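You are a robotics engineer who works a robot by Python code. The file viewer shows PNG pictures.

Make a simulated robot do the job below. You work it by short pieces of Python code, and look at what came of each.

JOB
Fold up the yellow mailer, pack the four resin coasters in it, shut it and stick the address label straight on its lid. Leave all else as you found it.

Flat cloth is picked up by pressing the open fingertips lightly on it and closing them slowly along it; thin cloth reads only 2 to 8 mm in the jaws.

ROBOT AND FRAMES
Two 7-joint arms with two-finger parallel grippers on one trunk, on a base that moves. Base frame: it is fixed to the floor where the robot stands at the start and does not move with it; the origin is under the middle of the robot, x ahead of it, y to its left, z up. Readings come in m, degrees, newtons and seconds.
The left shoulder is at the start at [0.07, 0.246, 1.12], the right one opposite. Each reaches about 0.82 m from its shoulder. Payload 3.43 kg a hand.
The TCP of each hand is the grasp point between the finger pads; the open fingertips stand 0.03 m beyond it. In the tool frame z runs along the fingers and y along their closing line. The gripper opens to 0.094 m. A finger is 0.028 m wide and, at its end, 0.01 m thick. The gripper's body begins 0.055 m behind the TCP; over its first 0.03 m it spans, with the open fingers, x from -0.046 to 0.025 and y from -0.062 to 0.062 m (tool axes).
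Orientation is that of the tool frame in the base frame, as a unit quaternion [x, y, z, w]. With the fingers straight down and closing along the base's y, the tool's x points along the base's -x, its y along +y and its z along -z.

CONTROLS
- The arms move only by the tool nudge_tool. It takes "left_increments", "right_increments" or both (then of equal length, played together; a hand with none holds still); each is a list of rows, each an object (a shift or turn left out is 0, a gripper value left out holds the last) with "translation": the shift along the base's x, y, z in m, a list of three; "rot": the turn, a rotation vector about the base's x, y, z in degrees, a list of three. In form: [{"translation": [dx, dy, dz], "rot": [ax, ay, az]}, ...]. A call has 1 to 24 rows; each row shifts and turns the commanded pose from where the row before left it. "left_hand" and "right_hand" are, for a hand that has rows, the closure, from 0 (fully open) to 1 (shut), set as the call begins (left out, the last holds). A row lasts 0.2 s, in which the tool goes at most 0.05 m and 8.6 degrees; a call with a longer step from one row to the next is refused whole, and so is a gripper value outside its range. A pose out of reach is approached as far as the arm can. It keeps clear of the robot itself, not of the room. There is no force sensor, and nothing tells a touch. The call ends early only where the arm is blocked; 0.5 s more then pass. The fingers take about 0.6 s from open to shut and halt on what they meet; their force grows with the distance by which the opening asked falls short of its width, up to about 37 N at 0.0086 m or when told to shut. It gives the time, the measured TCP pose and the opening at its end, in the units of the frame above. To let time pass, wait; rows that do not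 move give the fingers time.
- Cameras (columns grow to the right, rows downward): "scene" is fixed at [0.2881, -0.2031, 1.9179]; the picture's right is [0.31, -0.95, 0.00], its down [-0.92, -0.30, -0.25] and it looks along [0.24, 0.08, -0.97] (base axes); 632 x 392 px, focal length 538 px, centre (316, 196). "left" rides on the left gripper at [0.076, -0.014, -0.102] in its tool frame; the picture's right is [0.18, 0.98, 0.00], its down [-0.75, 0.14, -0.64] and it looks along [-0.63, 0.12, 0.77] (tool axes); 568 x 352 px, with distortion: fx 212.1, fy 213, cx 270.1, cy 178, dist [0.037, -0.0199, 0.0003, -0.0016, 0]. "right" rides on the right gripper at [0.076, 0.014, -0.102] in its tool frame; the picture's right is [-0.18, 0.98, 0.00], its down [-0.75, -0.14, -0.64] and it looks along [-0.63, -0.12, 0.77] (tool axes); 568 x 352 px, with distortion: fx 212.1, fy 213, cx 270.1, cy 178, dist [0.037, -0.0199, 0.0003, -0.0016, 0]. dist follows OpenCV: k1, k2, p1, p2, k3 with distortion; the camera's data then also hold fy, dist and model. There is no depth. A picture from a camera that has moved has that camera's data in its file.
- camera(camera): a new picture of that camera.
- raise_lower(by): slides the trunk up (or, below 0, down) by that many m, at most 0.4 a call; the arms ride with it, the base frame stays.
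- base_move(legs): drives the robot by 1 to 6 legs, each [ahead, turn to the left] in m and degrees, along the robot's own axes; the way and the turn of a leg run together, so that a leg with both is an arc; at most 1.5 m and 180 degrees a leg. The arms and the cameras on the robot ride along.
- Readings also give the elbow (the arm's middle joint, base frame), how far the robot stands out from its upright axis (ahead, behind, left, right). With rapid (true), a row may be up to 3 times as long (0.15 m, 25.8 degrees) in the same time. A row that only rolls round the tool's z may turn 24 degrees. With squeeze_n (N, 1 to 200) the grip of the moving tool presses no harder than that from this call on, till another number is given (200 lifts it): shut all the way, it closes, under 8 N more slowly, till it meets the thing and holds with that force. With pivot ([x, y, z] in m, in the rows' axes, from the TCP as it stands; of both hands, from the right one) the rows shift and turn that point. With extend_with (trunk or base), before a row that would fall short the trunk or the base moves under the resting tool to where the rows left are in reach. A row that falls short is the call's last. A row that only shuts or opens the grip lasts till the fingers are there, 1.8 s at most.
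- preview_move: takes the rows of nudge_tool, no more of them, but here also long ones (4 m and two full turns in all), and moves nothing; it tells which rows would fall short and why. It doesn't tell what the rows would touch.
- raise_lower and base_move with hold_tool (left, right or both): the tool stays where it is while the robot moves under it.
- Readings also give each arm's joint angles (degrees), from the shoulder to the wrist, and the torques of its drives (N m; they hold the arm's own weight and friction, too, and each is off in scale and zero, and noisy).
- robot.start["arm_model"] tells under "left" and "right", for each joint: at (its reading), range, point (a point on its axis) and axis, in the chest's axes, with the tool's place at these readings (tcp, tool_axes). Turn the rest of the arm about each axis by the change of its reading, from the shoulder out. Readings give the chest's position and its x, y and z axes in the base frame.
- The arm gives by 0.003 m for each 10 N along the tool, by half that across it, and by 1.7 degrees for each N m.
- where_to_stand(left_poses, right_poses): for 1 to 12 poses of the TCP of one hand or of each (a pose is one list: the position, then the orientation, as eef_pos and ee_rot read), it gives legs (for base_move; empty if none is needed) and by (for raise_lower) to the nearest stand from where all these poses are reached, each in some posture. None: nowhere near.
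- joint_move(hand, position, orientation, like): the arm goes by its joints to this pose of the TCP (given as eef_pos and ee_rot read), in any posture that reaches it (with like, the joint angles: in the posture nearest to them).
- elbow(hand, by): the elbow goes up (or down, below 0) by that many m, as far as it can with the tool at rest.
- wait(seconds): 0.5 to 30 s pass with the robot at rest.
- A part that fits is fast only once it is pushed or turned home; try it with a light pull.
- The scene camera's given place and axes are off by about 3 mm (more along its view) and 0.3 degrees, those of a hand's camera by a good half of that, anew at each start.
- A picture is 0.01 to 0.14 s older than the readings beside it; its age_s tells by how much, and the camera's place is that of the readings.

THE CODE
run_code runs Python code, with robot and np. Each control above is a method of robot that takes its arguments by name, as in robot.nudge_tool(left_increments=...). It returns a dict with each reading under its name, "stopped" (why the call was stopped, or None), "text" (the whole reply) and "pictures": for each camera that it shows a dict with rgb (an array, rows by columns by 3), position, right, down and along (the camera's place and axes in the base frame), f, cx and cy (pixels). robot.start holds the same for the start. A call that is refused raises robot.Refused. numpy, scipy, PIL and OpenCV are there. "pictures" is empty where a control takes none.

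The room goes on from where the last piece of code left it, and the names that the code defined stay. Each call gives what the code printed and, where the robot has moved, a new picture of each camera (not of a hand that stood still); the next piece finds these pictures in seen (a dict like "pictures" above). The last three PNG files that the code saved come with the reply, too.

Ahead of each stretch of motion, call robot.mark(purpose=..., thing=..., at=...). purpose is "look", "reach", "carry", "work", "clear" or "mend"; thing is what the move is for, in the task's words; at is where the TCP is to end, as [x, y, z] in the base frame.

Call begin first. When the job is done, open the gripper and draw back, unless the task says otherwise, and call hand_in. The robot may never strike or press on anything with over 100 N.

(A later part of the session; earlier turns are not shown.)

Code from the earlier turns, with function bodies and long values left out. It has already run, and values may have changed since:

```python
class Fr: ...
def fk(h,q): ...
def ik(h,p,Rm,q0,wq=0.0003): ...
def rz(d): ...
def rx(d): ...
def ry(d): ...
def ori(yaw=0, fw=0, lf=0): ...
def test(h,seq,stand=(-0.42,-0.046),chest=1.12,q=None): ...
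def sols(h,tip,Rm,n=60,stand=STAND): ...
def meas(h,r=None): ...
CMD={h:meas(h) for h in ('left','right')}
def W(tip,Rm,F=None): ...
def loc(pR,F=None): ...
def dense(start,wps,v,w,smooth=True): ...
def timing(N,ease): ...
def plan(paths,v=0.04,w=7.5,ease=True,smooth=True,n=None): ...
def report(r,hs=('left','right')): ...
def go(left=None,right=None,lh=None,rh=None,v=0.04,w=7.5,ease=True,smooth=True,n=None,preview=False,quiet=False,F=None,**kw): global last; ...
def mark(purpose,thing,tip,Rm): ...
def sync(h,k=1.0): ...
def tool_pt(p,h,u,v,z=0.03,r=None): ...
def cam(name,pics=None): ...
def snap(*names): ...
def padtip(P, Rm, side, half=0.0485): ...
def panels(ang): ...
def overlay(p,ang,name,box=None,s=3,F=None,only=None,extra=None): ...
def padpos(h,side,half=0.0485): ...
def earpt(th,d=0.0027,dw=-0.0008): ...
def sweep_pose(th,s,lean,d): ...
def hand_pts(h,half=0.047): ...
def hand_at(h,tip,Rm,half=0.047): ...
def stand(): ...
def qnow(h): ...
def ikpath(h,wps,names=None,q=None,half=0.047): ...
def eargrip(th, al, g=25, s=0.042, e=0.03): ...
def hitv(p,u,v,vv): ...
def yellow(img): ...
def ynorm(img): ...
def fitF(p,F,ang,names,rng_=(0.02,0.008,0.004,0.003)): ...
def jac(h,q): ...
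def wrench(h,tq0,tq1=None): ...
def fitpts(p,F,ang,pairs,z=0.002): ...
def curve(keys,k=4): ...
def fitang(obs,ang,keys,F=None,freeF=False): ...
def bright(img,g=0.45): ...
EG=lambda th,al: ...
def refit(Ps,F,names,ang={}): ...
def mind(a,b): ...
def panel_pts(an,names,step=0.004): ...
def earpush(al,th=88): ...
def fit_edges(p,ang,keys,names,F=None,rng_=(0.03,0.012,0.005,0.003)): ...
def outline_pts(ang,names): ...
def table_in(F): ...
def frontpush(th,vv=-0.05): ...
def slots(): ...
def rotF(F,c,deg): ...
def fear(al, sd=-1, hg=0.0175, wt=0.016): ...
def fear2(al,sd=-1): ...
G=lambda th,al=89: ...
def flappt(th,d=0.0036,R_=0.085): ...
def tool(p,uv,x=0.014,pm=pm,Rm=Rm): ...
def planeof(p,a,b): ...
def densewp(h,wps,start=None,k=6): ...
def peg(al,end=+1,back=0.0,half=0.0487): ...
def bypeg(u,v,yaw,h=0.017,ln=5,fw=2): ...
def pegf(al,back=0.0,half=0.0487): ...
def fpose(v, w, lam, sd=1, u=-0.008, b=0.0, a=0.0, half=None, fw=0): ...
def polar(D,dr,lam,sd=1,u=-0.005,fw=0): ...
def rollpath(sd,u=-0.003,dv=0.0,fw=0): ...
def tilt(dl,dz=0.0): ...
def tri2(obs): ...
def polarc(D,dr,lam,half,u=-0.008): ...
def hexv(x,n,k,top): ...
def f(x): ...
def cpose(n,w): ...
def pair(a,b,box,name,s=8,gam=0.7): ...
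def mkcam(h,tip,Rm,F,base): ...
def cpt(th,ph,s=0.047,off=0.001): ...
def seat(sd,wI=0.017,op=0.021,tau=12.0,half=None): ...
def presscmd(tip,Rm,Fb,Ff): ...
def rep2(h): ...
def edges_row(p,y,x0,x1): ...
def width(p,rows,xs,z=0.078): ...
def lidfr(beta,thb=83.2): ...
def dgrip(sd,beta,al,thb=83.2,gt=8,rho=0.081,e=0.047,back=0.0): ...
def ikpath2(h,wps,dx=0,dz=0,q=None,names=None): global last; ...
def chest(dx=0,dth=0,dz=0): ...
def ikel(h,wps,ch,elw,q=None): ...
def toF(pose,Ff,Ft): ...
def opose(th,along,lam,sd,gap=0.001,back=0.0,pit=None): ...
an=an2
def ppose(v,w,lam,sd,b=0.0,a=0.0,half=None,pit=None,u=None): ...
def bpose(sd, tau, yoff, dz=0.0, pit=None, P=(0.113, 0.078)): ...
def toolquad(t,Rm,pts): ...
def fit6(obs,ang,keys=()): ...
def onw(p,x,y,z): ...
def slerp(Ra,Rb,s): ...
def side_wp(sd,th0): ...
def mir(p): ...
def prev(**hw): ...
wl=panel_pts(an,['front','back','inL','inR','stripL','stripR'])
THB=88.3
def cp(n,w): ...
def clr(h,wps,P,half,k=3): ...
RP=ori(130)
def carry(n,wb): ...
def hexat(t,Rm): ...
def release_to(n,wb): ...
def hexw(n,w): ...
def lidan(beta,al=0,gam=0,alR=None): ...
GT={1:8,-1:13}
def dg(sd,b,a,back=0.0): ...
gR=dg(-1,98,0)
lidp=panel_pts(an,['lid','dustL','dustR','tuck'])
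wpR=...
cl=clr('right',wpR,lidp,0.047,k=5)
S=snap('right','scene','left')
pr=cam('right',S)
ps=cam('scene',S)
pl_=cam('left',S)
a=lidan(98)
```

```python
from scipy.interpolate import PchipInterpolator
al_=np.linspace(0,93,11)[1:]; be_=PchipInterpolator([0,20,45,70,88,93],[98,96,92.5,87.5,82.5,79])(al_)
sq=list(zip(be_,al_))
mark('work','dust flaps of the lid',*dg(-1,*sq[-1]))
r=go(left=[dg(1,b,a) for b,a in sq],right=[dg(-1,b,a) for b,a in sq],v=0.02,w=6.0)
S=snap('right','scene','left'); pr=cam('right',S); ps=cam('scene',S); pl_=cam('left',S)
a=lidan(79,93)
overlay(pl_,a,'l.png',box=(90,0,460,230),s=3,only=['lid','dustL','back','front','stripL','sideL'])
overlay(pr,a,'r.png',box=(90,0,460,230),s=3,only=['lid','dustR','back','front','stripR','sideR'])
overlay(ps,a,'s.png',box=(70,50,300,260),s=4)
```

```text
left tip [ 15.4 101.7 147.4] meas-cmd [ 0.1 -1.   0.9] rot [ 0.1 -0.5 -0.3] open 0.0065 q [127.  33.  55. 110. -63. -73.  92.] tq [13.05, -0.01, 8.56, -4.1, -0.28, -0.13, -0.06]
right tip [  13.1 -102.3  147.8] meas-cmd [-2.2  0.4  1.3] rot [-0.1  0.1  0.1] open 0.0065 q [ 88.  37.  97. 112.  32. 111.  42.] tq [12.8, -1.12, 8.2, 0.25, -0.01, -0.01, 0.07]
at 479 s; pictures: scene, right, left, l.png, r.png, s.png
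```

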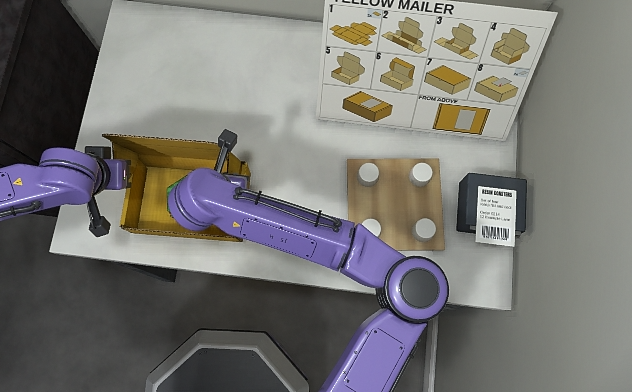

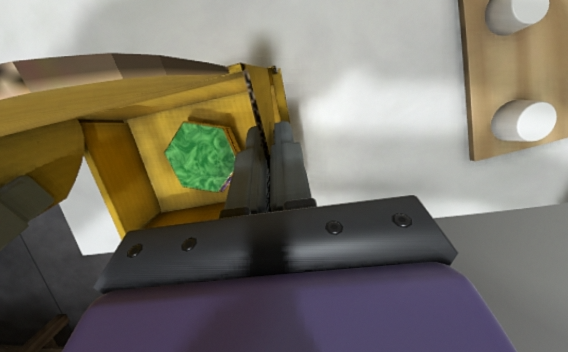

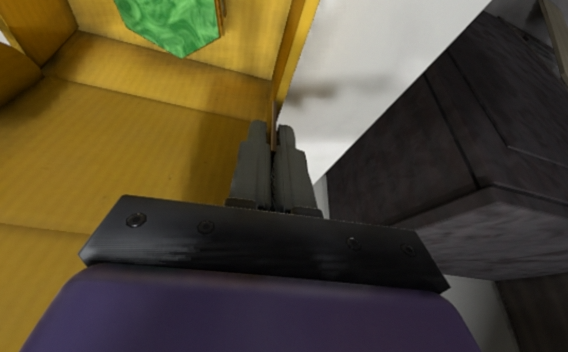

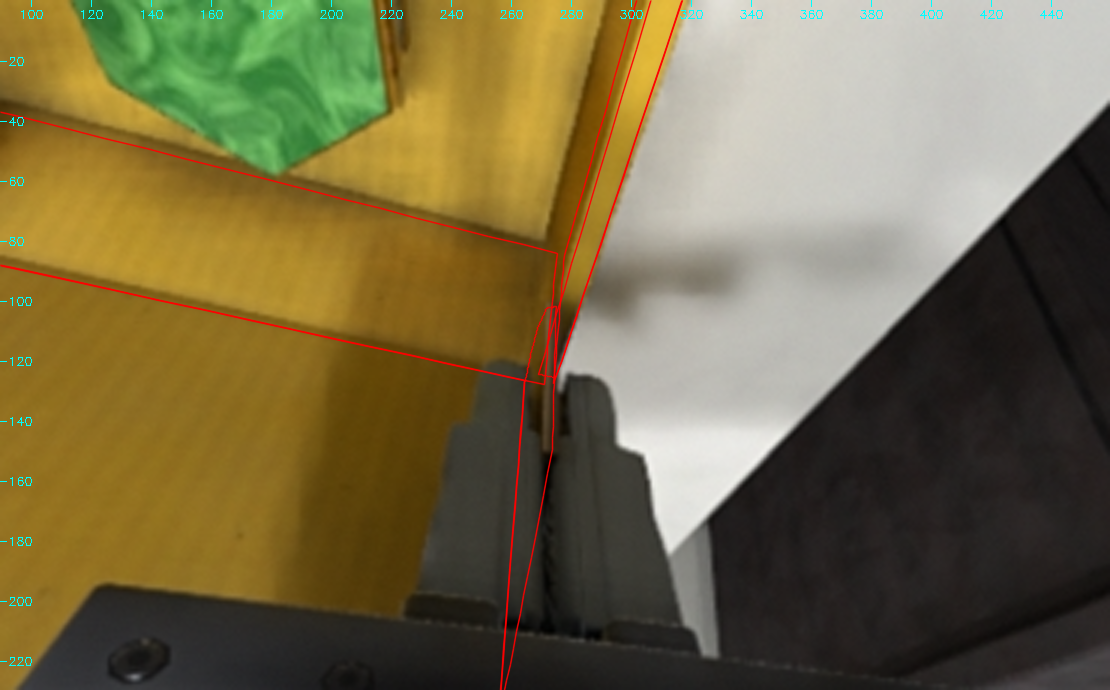

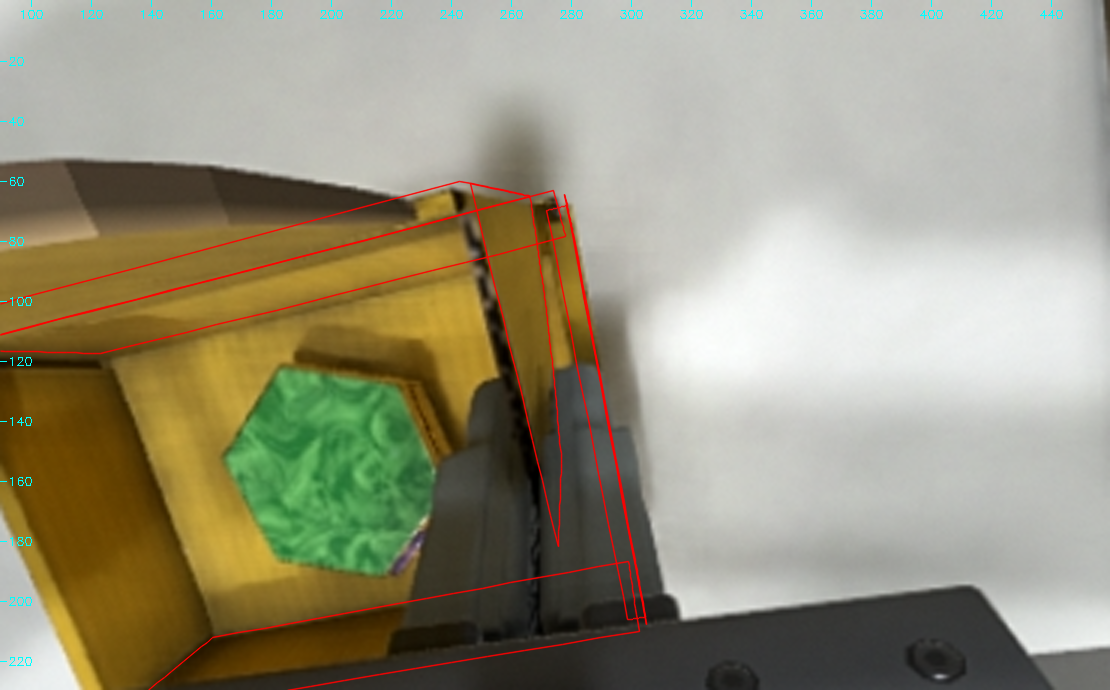

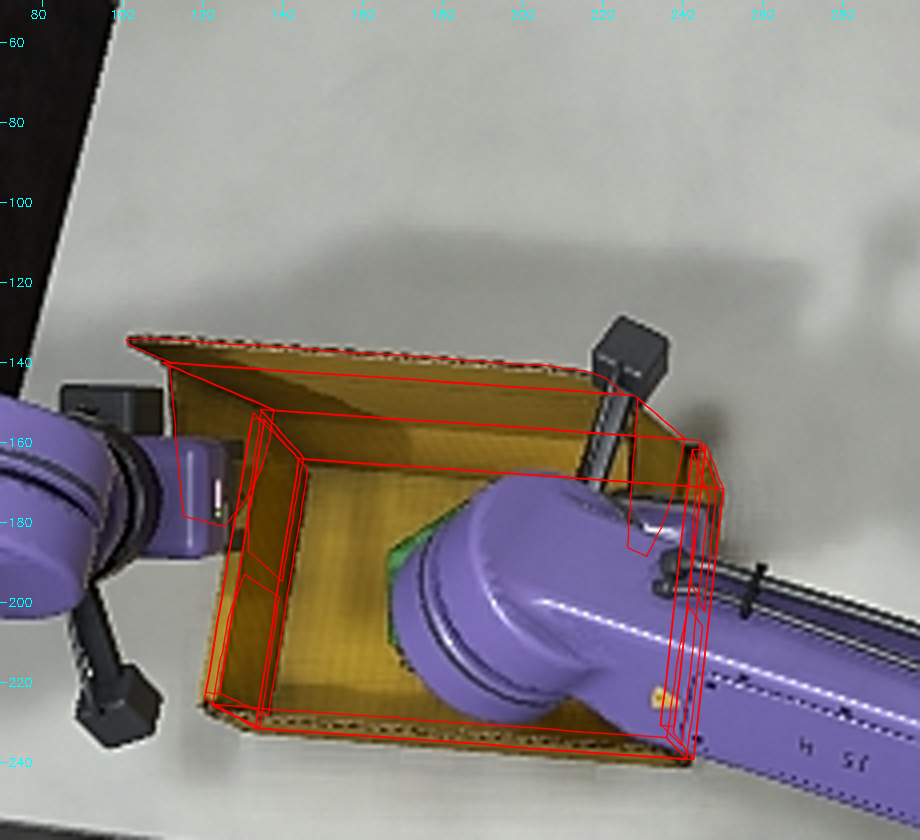

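```python
sq=[(74,93),(68,93),(62,93),(57,92.5),(51,92)]
mark('work','lid of the yellow mailer',*dg(-1,*sq[-1]))
r=go(left=[dg(1,b,a) for b,a in sq],right=[dg(-1,b,a) for b,a in sq],v=0.012,w=3.5)
S=snap('right','scene','left'); pr=cam('right',S); ps=cam('scene',S); pl_=cam('left',S)
a=lidan(51,92)
overlay(pl_,a,'l.png',box=(0,0,460,230),s=2,only=['none'])
overlay(pr,a,'r.png',box=(90,0,460,230),s=3,only=['lid','dustR','back','front','stripR','sideR'])
overlay(ps,a,'s.png',box=(70,110,300,290),s=4)
```

```text
left tip [-10.6 102.7 113.3] meas-cmd [ 0.1 -0.8  3.9] rot [ 0.3 -0.3 -0.1] open 0.0065 q [ 127.   34.   44.  133. -116.  -73.  136.] tq [11.46, -1.25, 7.2, -2.0, -0.7, -0.71, 0.07]
right tip [ -11.7 -105.   112. ] meas-cmd [-1.1 -1.4  2.7] rot [-0.2 -0.   0.1] open 0.0065 q [ 85.  41.  80. 132.  -8. 108.  65.] tq [10.07, -0.39, 6.1, 1.34, -0.17, 0.2, 0.17]
at 481 s; pictures: scene, right, left, l.png, r.png, s.png
```

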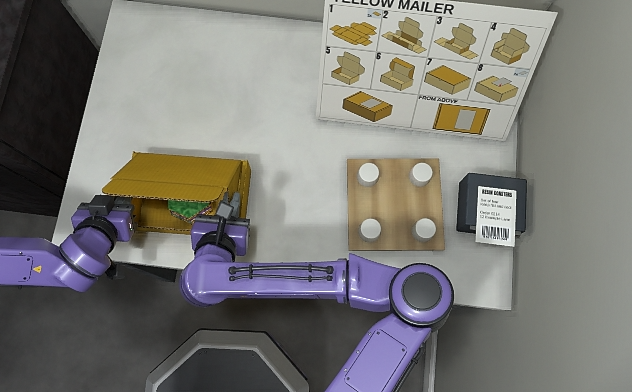

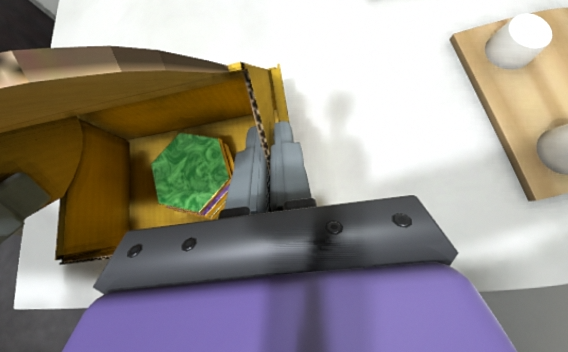

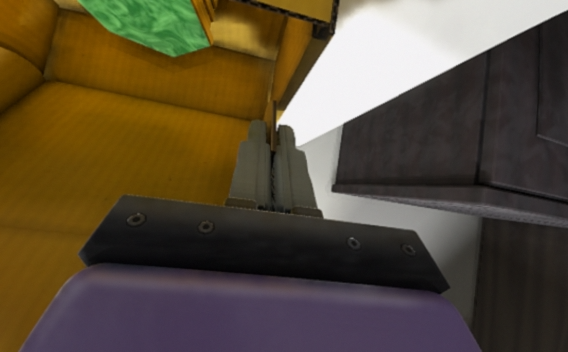

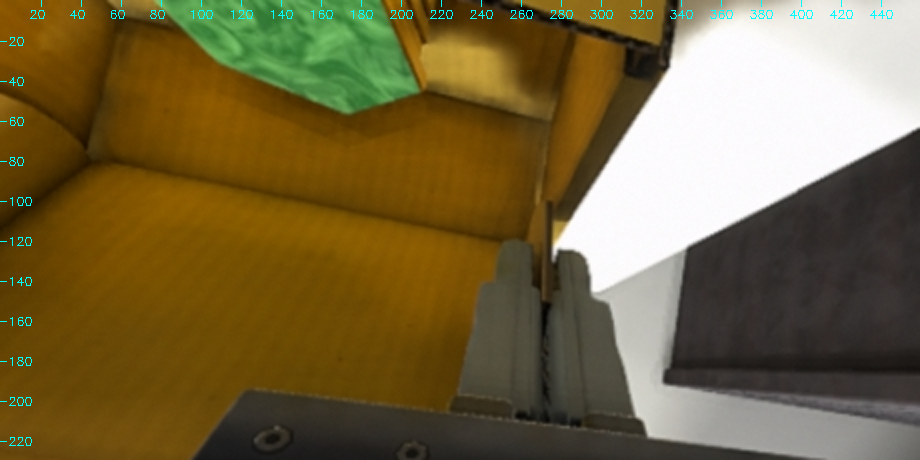

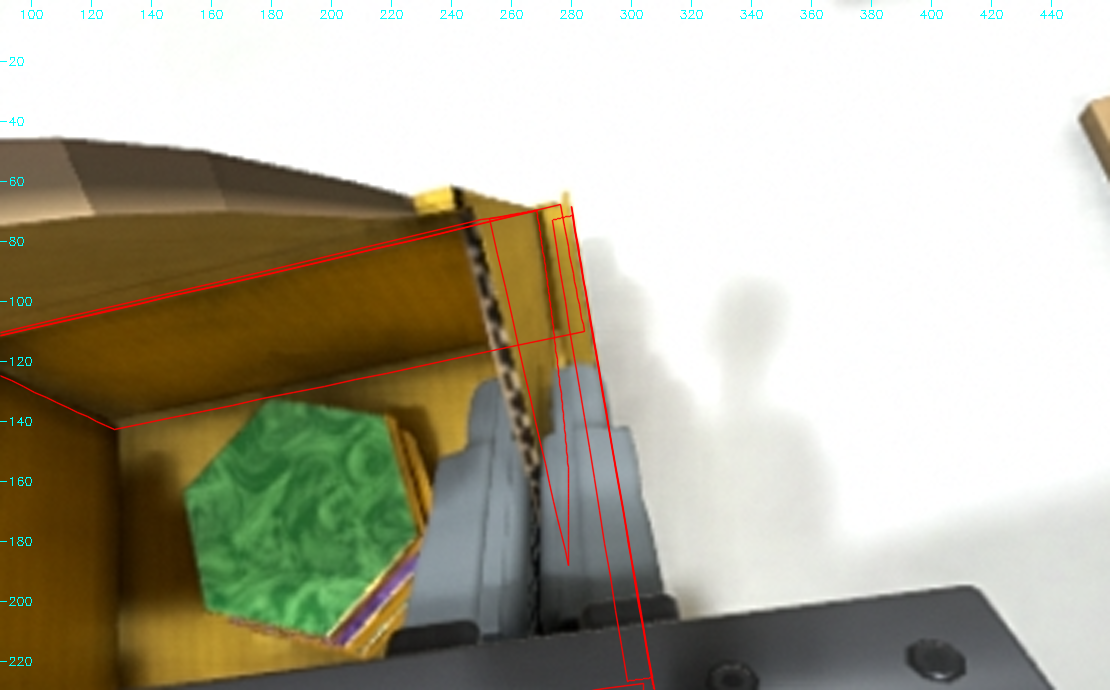

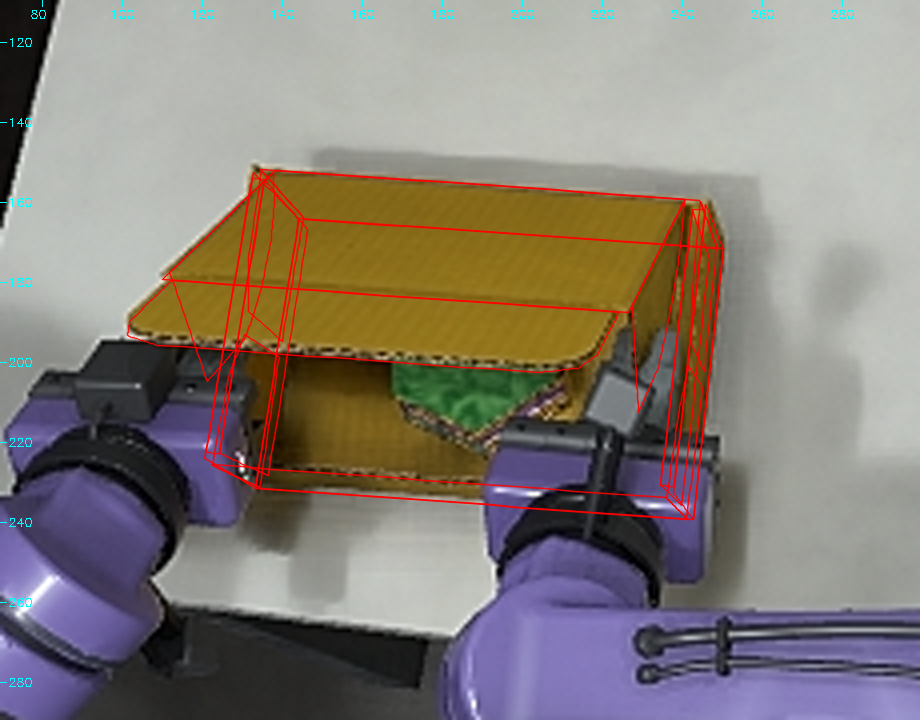

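```python
LL=0.146; HU,HW=0.0775,0.076; VT=-0.025; OPT=0.050; HT=(OPT+0.0034)/2
def sincos(a): a=np.radians(a); return np.sin(a),np.cos(a)
def crease(b): s,c=sincos(b); return np.array([HU-LL*c,HW+LL*s])
def tipsupport(side,psi,n):
    # point of the fingertip (side -1 near, +1 far), relative to the tips' centre, that touches a face with outward normal n
    s,c=sincos(psi); up=np.array([-s,c]); fw=np.array([c,s]); best=None
    for off,rad in ((HT+0.0015,0.0015),(HT+0.006,0.004)):
        p=side*off*fw+rad*up-rad*n
        if best is None or p@n<best@n: best=p
    return best
def vnear(b,g,psi,s=0.047,gap=0.0):
    si,co=sincos(b-g); n=np.array([si,co]); P=crease(b)+s*np.array([-co,si])+(0.001+gap)*n
    return P-tipsupport(-1,psi,n)
def vfar(b,psi,a=0.045,gap=0.0):
    si,co=sincos(b); n=np.array([si,co]); P=crease(b)+a*np.array([co,-si])+(0.001+gap)*n
    return P-tipsupport(1,psi,n)
def fargap(c,b,psi):
    si,co=sincos(b); n=np.array([si,co]); q=c+tipsupport(1,psi,n)-crease(b); return q@n-0.001,q@np.array([co,-si])
def vpose(c,psi,v=None): return np.array([c[0],VT if v is None else v,c[1]]),ori(90,-psi,0)
from scipy.optimize import brentq
fold=[]
for b,g,gp in [(51,0,None),(49.5,20,None),(47,45,None),(44,68,None),(40,88,0.006),(36,102,0.003),(31,110,0.001),(24,112,0.0)]:
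    psi=0.0 if gp is None else brentq(lambda p:fargap(vnear(b,g,p),b,p)[0]-gp,-20,60)
    c=vnear(b,g,psi); fold.append((b,g,psi,c)); si,co=sincos(b-g)
    print(b,g,round(psi,1),(c*1000).round(1),'far gap,a',(np.array(fargap(c,b,psi))*1000).round(1),'tuck tip',((crease(b)+0.067*np.array([-co,si]))*1000).round(1),'low',((c+tipsupport(-1,psi,np.array([0,1.])))*1000).round(1))
for b,psi in [(24,32),(20,25),(16,17),(12,9),(7,2),(3,-3),(0,-5)]:
    c=vfar(b,psi); print(b,psi,(c*1000).round(1),'near inner',((c+tipsupport(-1,psi,np.array([-1.,0.1])))*1000).round(1),'low',((c+tipsupport(-1,psi,np.array([0,1.])))*1000).round(1),'C',(crease(b)*1000).round(1))
g0=vpose(vnear(51,0,0,gap=0.003),0)
t0,R0_=loc(CMD['right']); z0=R0_[:,2]
lp=panel_pts(lidan(51,88),['lid','tuck','dustR']); Lh=hand_at('left',*loc(CMD['left']),0.004)
A=[(t0-0.025*z0,R0_),(t0-0.052*z0,R0_),(np.array([-0.092,-0.108,0.185]),slerp(R0_,g0[1],0.22)),(np.array([-0.108,-0.10,0.24]),slerp(R0_,g0[1],0.55)),(np.array([-0.078,-0.075,0.274]),slerp(R0_,g0[1],0.85)),(np.array([-0.02,-0.035,0.262]),g0[1]),g0]
Bp=[(t0-0.025*z0,R0_),(t0-0.052*z0+[0,-0.003,0],R0_),(np.array([-0.06,-0.15,0.165]),slerp(R0_,g0[1],0.15)),(np.array([-0.045,-0.16,0.22]),slerp(R0_,g0[1],0.55)),(np.array([-0.02,-0.125,0.256]),slerp(R0_,g0[1],0.9)),(np.array([-0.008,-0.05,0.252]),g0[1]),g0]
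for nm,wq in (('A',A),('B',Bp)):
    print(nm,clr('right',wq,lp,HT,k=4)); print('  left',min(clr('right',wq,Lh,HT))); prev(right=wq)
ikpath('right',Bp+[vpose(c,p) for b,g,p,c in fold],half=HT)
```

```text
51 0 0.0 [ -7.4 225.1] far gap,a [48.3 -6.7] tuck tip [-56.5 241.5] low [-35.6 225.1]
49.5 20 0.0 [-23.1 210.5] far gap,a [30.8 -4.4] tuck tip [-75.6 220. ] low [-51.3 210.5]
47 45 0.0 [-36.2 185.4] far gap,a [10.6  6.6] tuck tip [-89.  185.1] low [-64.4 185.4]
44 68 0.0 [-43.3 159.1] far gap,a [-6.  20.6] tuck tip [-88.7 150.2] low [-71.5 159.1]
40 88 39.1 [-44.8 153.2] far gap,a [6.  6.5] tuck tip [-79.2 120.1] low [-72.7 131.7]
36 102 31.2 [-37.1 133.2] far gap,a [ 3.  29.2] tuck tip [-67.9 100.6] low [-67.2 115.7]
31 110 28.3 [-33.5 117.6] far gap,a [ 1.  42.5] tuck tip [-60.4  85.4] low [-64.2 101.6]
24 112 32.5 [-35.4 102.4] far gap,a [-0.  46.4] tuck tip [-58.2  68.4] low [-65.2  84.2]
24 32 [-36.9 103.1] near inner [-60.1  89.3] low [-66.7  85.2] C [-55.9 135.4]
20 25 [-41.5  99.6] near inner [-66.2  88.9] low [-72.8  85.4] C [-59.7 125.9]
16 17 [-45.4  96.6] near inner [-71.3  89.6] low [-77.9  86.8] C [-62.8 116.2]
12 9 [-48.4  93.6] near inner [-75.   90.5] low [-81.3  88.4] C [-65.3 106.4]
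7 2 [-50.6  88.3] near inner [-77.3  88.7] low [-83.4  87.2] C [-67.4  93.8]
3 -3 [-51.5  83.8] near inner [-78.1  86.6] low [-79.6  85.2] C [-68.3  83.6]
0 -5 [-56.4  79.9] near inner [-82.9  83.7] low [-84.4  82.3] C [-68.5  76. ]
A [0.016, 0.021, 0.022, 0.022, 0.022, 0.023, 0.024, 0.027, 0.037, 0.04, 0.038, 0.035, 0.025, 0.02, 0.015, 0.02, 0.018, 0.02, 0.026, 0.033, 0.035, 0.031, 0.023, 0.02, 0.012, 0.008, 0.006, 0.003]
  left 0.056
every row is in reach
B [0.016, 0.021, 0.022, 0.022, 0.023, 0.024, 0.026, 0.029, 0.022, 0.02, 0.022, 0.028, 0.015, 0.012, 0.012, 0.028, 0.031, 0.037, 0.032, 0.026, 0.015, 0.012, 0.014, 0.016, 0.013, 0.01, 0.006, 0.003]
  left 0.056
every row is in reach
0 [ 87.  41.  80. 136.  -8. 112.  65.] err 0.0 elbow [-0.19 -0.43  0.3 ] wrist [-0.204 -0.102  0.26 ] low [-0.04  -0.14   0.113]
1 [ 90.  42.  81. 140.  -7. 117.  64.] err 0.0 elbow [-0.19 -0.44  0.32] wrist [-0.225 -0.104  0.277] low [-0.061 -0.142  0.13 ]
2 [ 91.  49.  89. 142.   3. 122.  66.] err 0.0 elbow [-0.22 -0.46  0.32] wrist [-0.215 -0.128  0.319] low [-0.078 -0.182  0.151]
3 [ 94.  42. 104. 122.  22. 141.  75.] err 0.0 elbow [-0.2  -0.44  0.34] wrist [-0.129 -0.119  0.419] low [-0.08  -0.172  0.208]
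4 [ 93.  31. 111.  98.  27. 151.  87.] err 0.0 elbow [-0.17 -0.39  0.35] wrist [-0.037 -0.111  0.475] low [-0.058 -0.116  0.253]
5 [ 91.  17. 114.  84.  26. 151.  96.] err 0.0 elbow [-0.15 -0.32  0.34] wrist [-0.008 -0.05   0.472] low [-0.035 -0.036  0.252]
6 [ 88.  13. 114.  82.  24. 148.  98.] err 0.0 elbow [-0.14 -0.3   0.32] wrist [-0.005 -0.025  0.447] low [-0.032 -0.011  0.227]
7 [ 87.  13. 114.  82.  23. 148.  99.] err 0.0 elbow [-0.14 -0.3   0.32] wrist [-0.007 -0.025  0.445] low [-0.034 -0.011  0.225]
8 [ 84.  14. 115.  87.  23. 148. 102.] err 0.0 elbow [-0.15 -0.31  0.3 ] wrist [-0.023 -0.025  0.431] low [-0.05  -0.011  0.211]
9 [ 80.  16. 115.  92.  21. 147. 105.] err 0.0 elbow [-0.15 -0.32  0.28] wrist [-0.036 -0.025  0.405] low [-0.063 -0.011  0.185]
10 [ 76.  16. 115.  95.  20. 145. 107.] err 0.0 elbow [-0.15 -0.32  0.26] wrist [-0.043 -0.025  0.379] low [-0.07  -0.011  0.159]
11 [ 73.  23. 104. 123. -11. 135. 127.] err 0.0 elbow [-0.16 -0.35  0.25] wrist [-0.184 -0.025  0.324] low [-0.073 -0.011  0.13 ]
12 [ 70.  22. 108. 117.  -5. 133. 124.] err 0.0 elbow [-0.17 -0.35  0.23] wrist [-0.151 -0.025  0.321] low [-0.069 -0.011  0.114]
13 [ 67.  22. 108. 115.  -3. 132. 123.] err 0.0 elbow [-0.17 -0.35  0.22] wrist [-0.138 -0.025  0.311] low [-0.066 -0.011  0.1  ]
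14 [ 65.  23. 106. 118.  -8. 129. 126.] err 0.0 elbow [-0.18 -0.35  0.21] wrist [-0.154 -0.025  0.288] low [-0.066 -0.011  0.083]
at 481 s; pictures: scene
```

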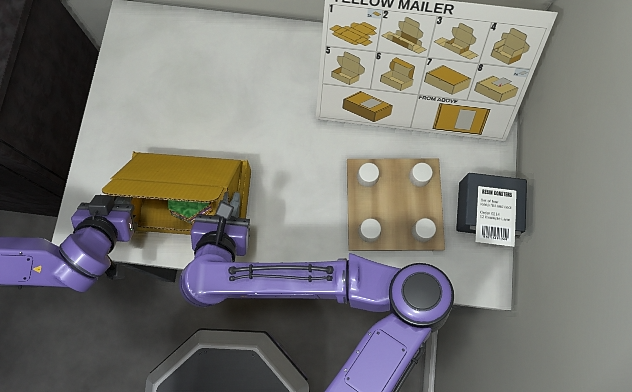

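```python
g0=vpose(vnear(51,0,8,gap=0.003),8)
A=[(t0-0.025*z0,R0_),(t0-0.050*z0,slerp(R0_,g0[1],0.02)),(np.array([-0.092,-0.108,0.185]),slerp(R0_,g0[1],0.22)),(np.array([-0.112,-0.10,0.24]),slerp(R0_,g0[1],0.55)),(np.array([-0.082,-0.075,0.274]),slerp(R0_,g0[1],0.85)),(np.array([-0.022,-0.035,0.266]),g0[1]),g0]
print(g0[0],clr('right',A,lp,HT,k=4)); go(right=A,v=0.03,preview=True)
mark('clear','right dust flap of the lid',*A[1])
r=go(right=[(t0,R0_)],n=1,rh=1-OPT/0.094,quiet=True)
S=snap('right'); p0=cam('right',S)
mark('reach','tuck flap of the lid',*g0)
r=go(right=A,v=0.03)
S=snap('right','scene','left'); pr=cam('right',S); ps=cam('scene',S); pl_=cam('left',S)
a=lidan(51,92,alR=88)
overlay(p0,a,'r0.png',box=(180,40,360,230),s=4,only=['none'])
overlay(pr,a,'r.png',s=2,only=['lid','dustR','tuck','back','front','stripR','sideR'])
overlay(ps,a,'s.png',box=(70,110,300,290),s=4)
```

```text
[-0.0048 -0.025   0.2316] [0.016, 0.021, 0.022, 0.022, 0.022, 0.022, 0.024, 0.026, 0.035, 0.039, 0.038, 0.035, 0.027, 0.021, 0.018, 0.026, 0.024, 0.025, 0.029, 0.036, 0.037, 0.031, 0.022, 0.019, 0.011, 0.007, 0.005, 0.003]
18 rows; every row is in reach
right tip [ -4.4 -24.1 234.9] meas-cmd [0.4 0.9 3.3] rot [ 0.2 -0.   0.2] open 0.0499 q [ 92.  17. 109.  89.  33. 136. 111.] tq [15.32, -0.09, 8.84, 0.39, -0.23, -0.15, 0.08]
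at 486 s; pictures: scene, right, r0.png, r.png, s.png
```

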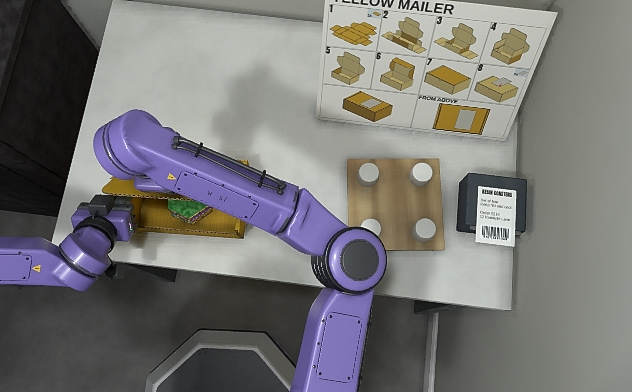

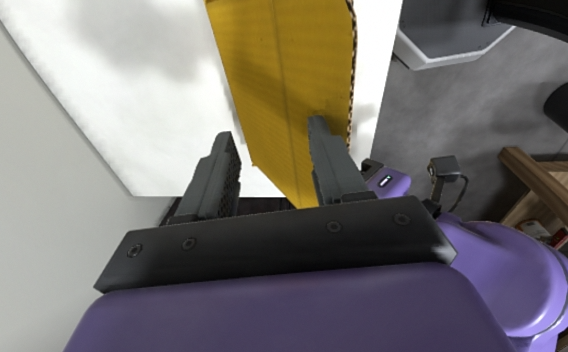

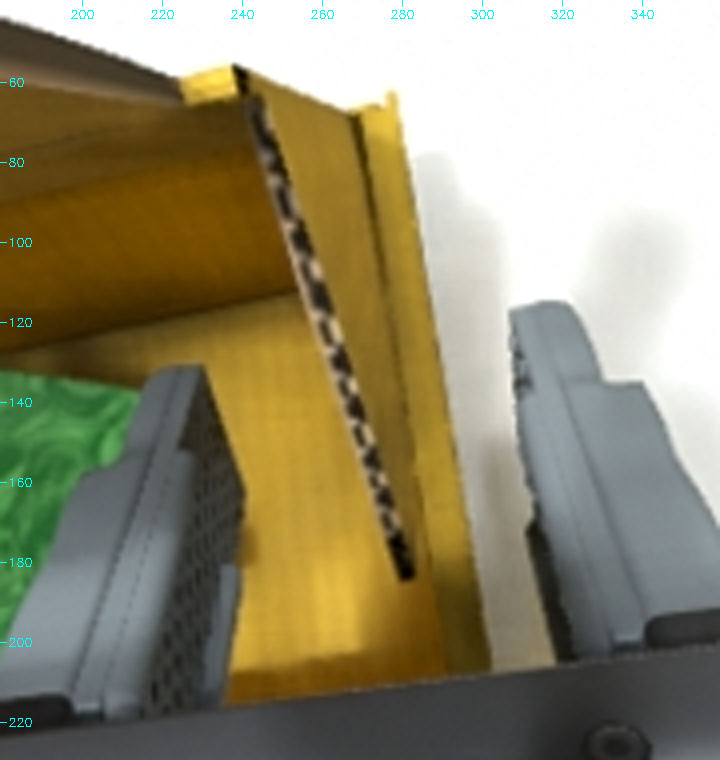

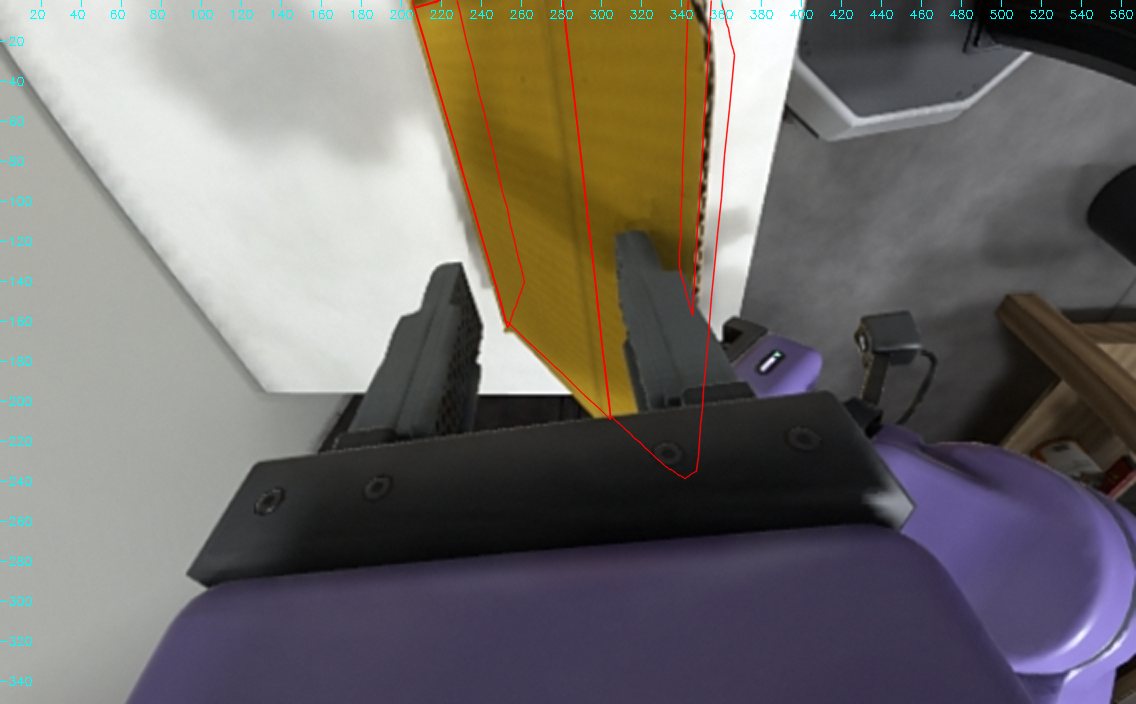

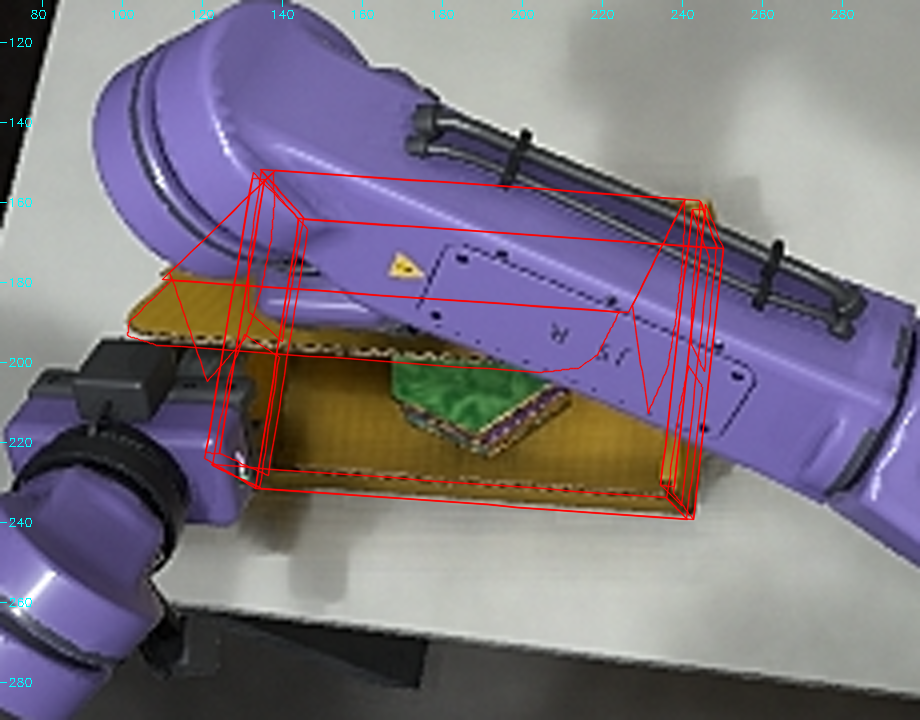

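```python
tl,Rl=loc(CMD['left']); zl=Rl[:,2]
RLp=ori(-35,-22,12)
wpL=[(tl-0.025*zl,Rl),(tl-0.050*zl+[0,0.002,0],Rl),(np.array([-0.055,0.145,0.152]),slerp(Rl,RLp,0.3)),(np.array([-0.035,0.19,0.15]),RLp)]
lpL=panel_pts(lidan(52,88),['lid','tuck','dustL'])
cl=clr('left',wpL,lpL,0.024,k=4); print(cl); prev(left=wpL)
if min(cl)>0.008:
    mark('clear','left dust flap of the lid',*wpL[-1])
    r=go(left=[(tl,Rl)],n=1,lh=1-44/94,quiet=True)
    r=go(left=wpL,v=0.025)
    S=snap('right','scene','left'); pr=cam('right',S); ps=cam('scene',S); pl_=cam('left',S)
    a=lidan(52.5,88)
    overlay(pl_,a,'l.png',s=2,only=['lid','dustL','tuck','back','front','stripL','sideL'])
    overlay(pr,a,'r.png',box=(160,0,400,230),s=4,only=['lid','tuck','front'])
    overlay(ps,a,'s.png',box=(70,110,300,290),s=4)
```

```text
[0.015, 0.016, 0.017, 0.018, 0.019, 0.02, 0.021, 0.023, 0.019, 0.016, 0.019, 0.023, 0.025, 0.031, 0.034, 0.042]
every row is in reach
left tip [-36.  189.4 152.6] meas-cmd [-1.  -0.6  2.6] rot [ 0.  -0.1 -0.1] open 0.0434 q [144.  62.  38. 127. -67. -61.  35.] tq [9.28, -5.92, 8.25, -2.65, -0.31, 0.12, -0.1]
at 489 s; pictures: scene, left, l.png, r.png, s.png
```

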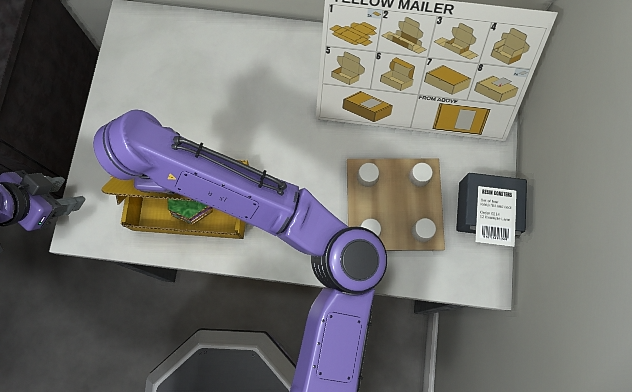

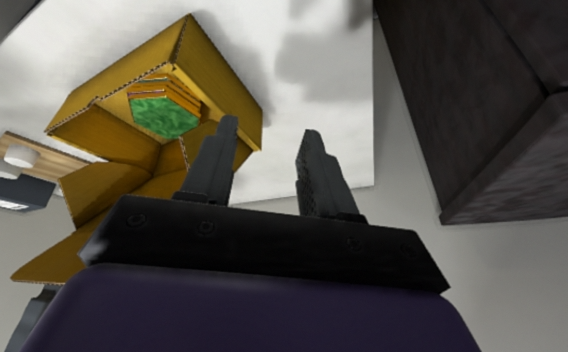

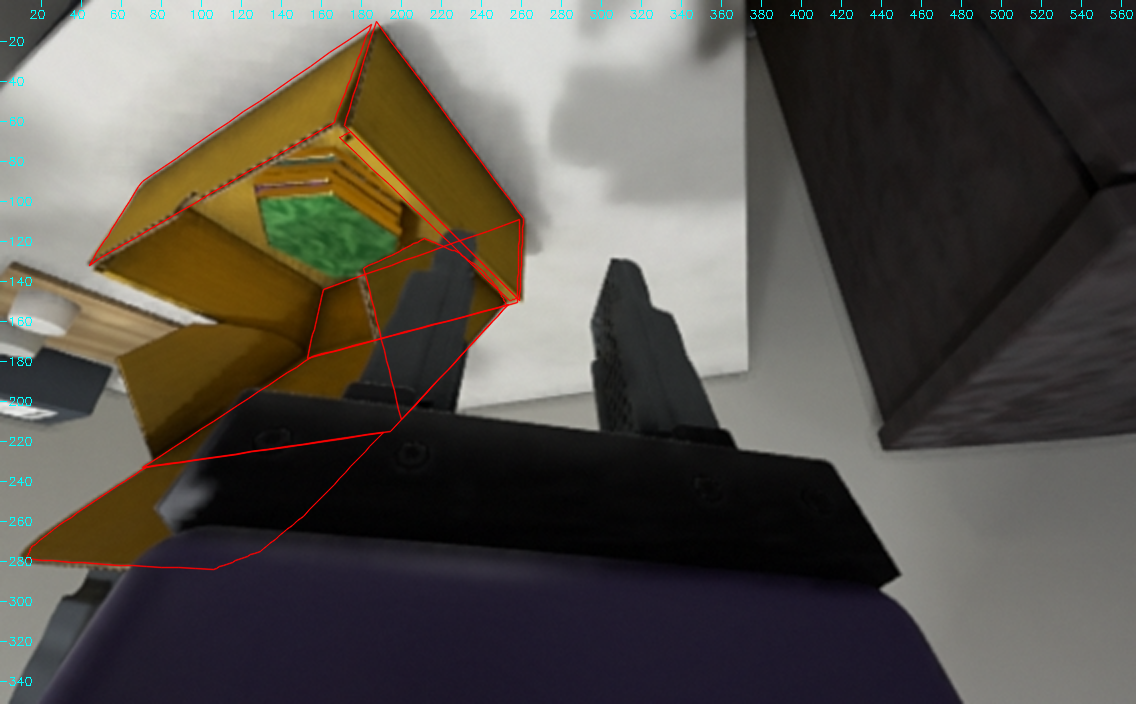

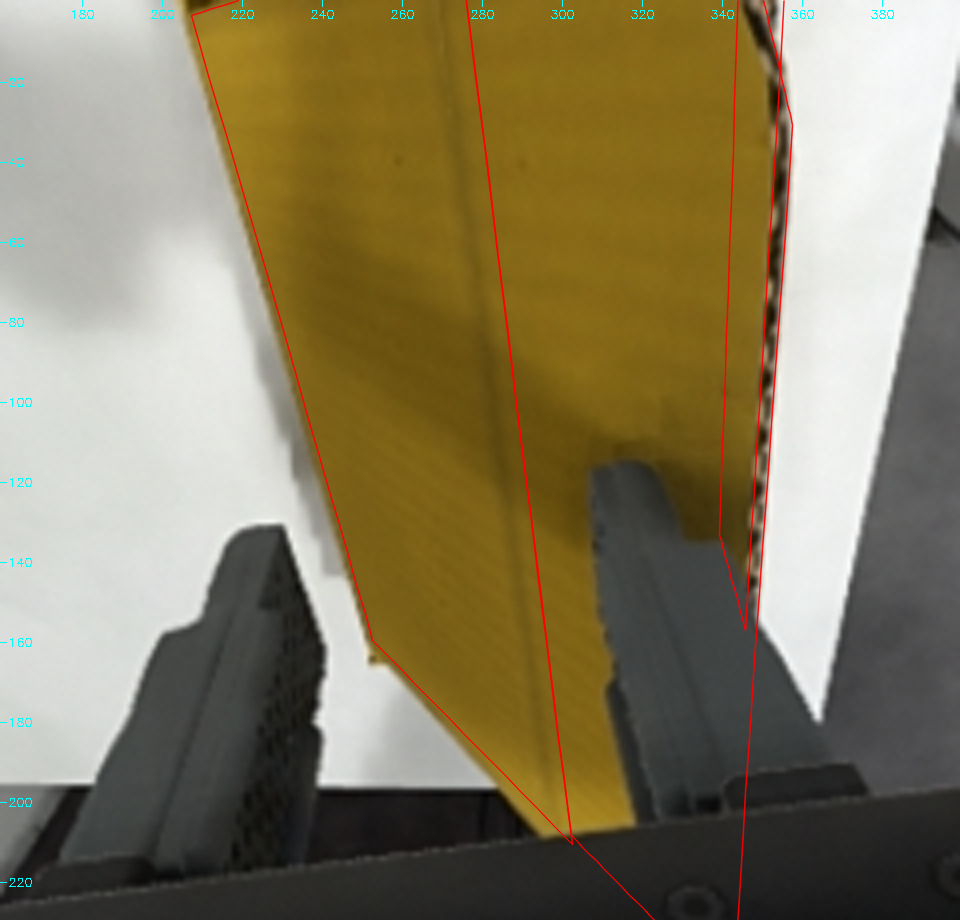

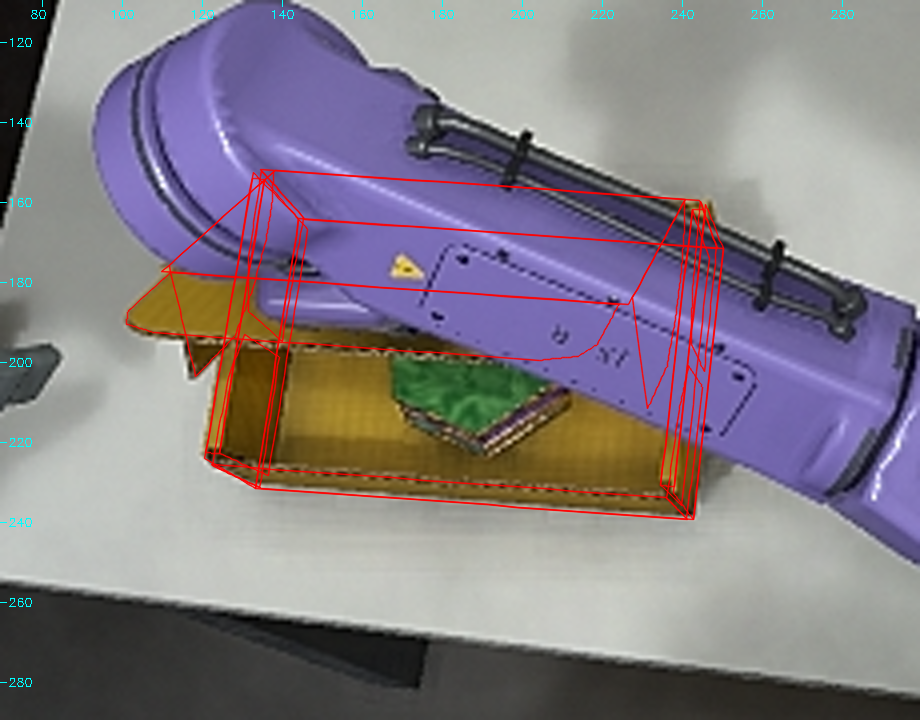

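```python
HU=0.0785
fold=[(52.5,2,9),(51,20,15),(48.5,45,23),(45,68,29),(40.5,88,33),(36,102,32),(31.5,110,30.5)]
for b,g,p in fold: print(b,g,p,(np.array(fargap(vnear(b,g,p),b,p))*1000).round(1))
wq=[vpose(vnear(b,g,p),p) for b,g,p in fold]
mark('work','tuck flap of the lid',*wq[3])
r=go(right=wq[:4],v=0.012,w=3.5)
def look(a,names=('lid','tuck','front','dustL','dustR')):
    global pr,ps,pl_
    S=snap('right','scene','left'); pr=cam('right',S); ps=cam('scene',S); pl_=cam('left',S)
    overlay(pl_,a,'l.png',box=(0,0,300,260),s=4,only=names)
    overlay(pr,a,'r.png',box=(140,0,420,230),s=4,only=('lid','tuck','front'))
    overlay(ps,a,'s.png',box=(90,130,290,270),s=5,only=('lid','tuck','front','base'))
look(lidan(45,88,68))
```

```text
52.5 2 9 [ 53.2 -15.9]
51 20 15 [ 40.7 -18.8]
48.5 45 23 [ 24.8 -15.1]
45 68 29 [13.6 -3.1]
40.5 88 33 [ 4.7 11.9]
36 102 32 [ 3.3 28.5]
31.5 110 30.5 [ 2.3 40.2]
right tip [-40.4 -25.  179.4] meas-cmd [-1.  -0.   1.6] rot [ 0.   0.1 -0. ] open 0.0501 q [ 84.  23. 104. 116.  15. 129. 131.] tq [12.33, 0.67, 7.8, 0.11, -0.52, -0.26, 0.07]
at 491 s; pictures: scene, right, l.png, r.png, s.png
```

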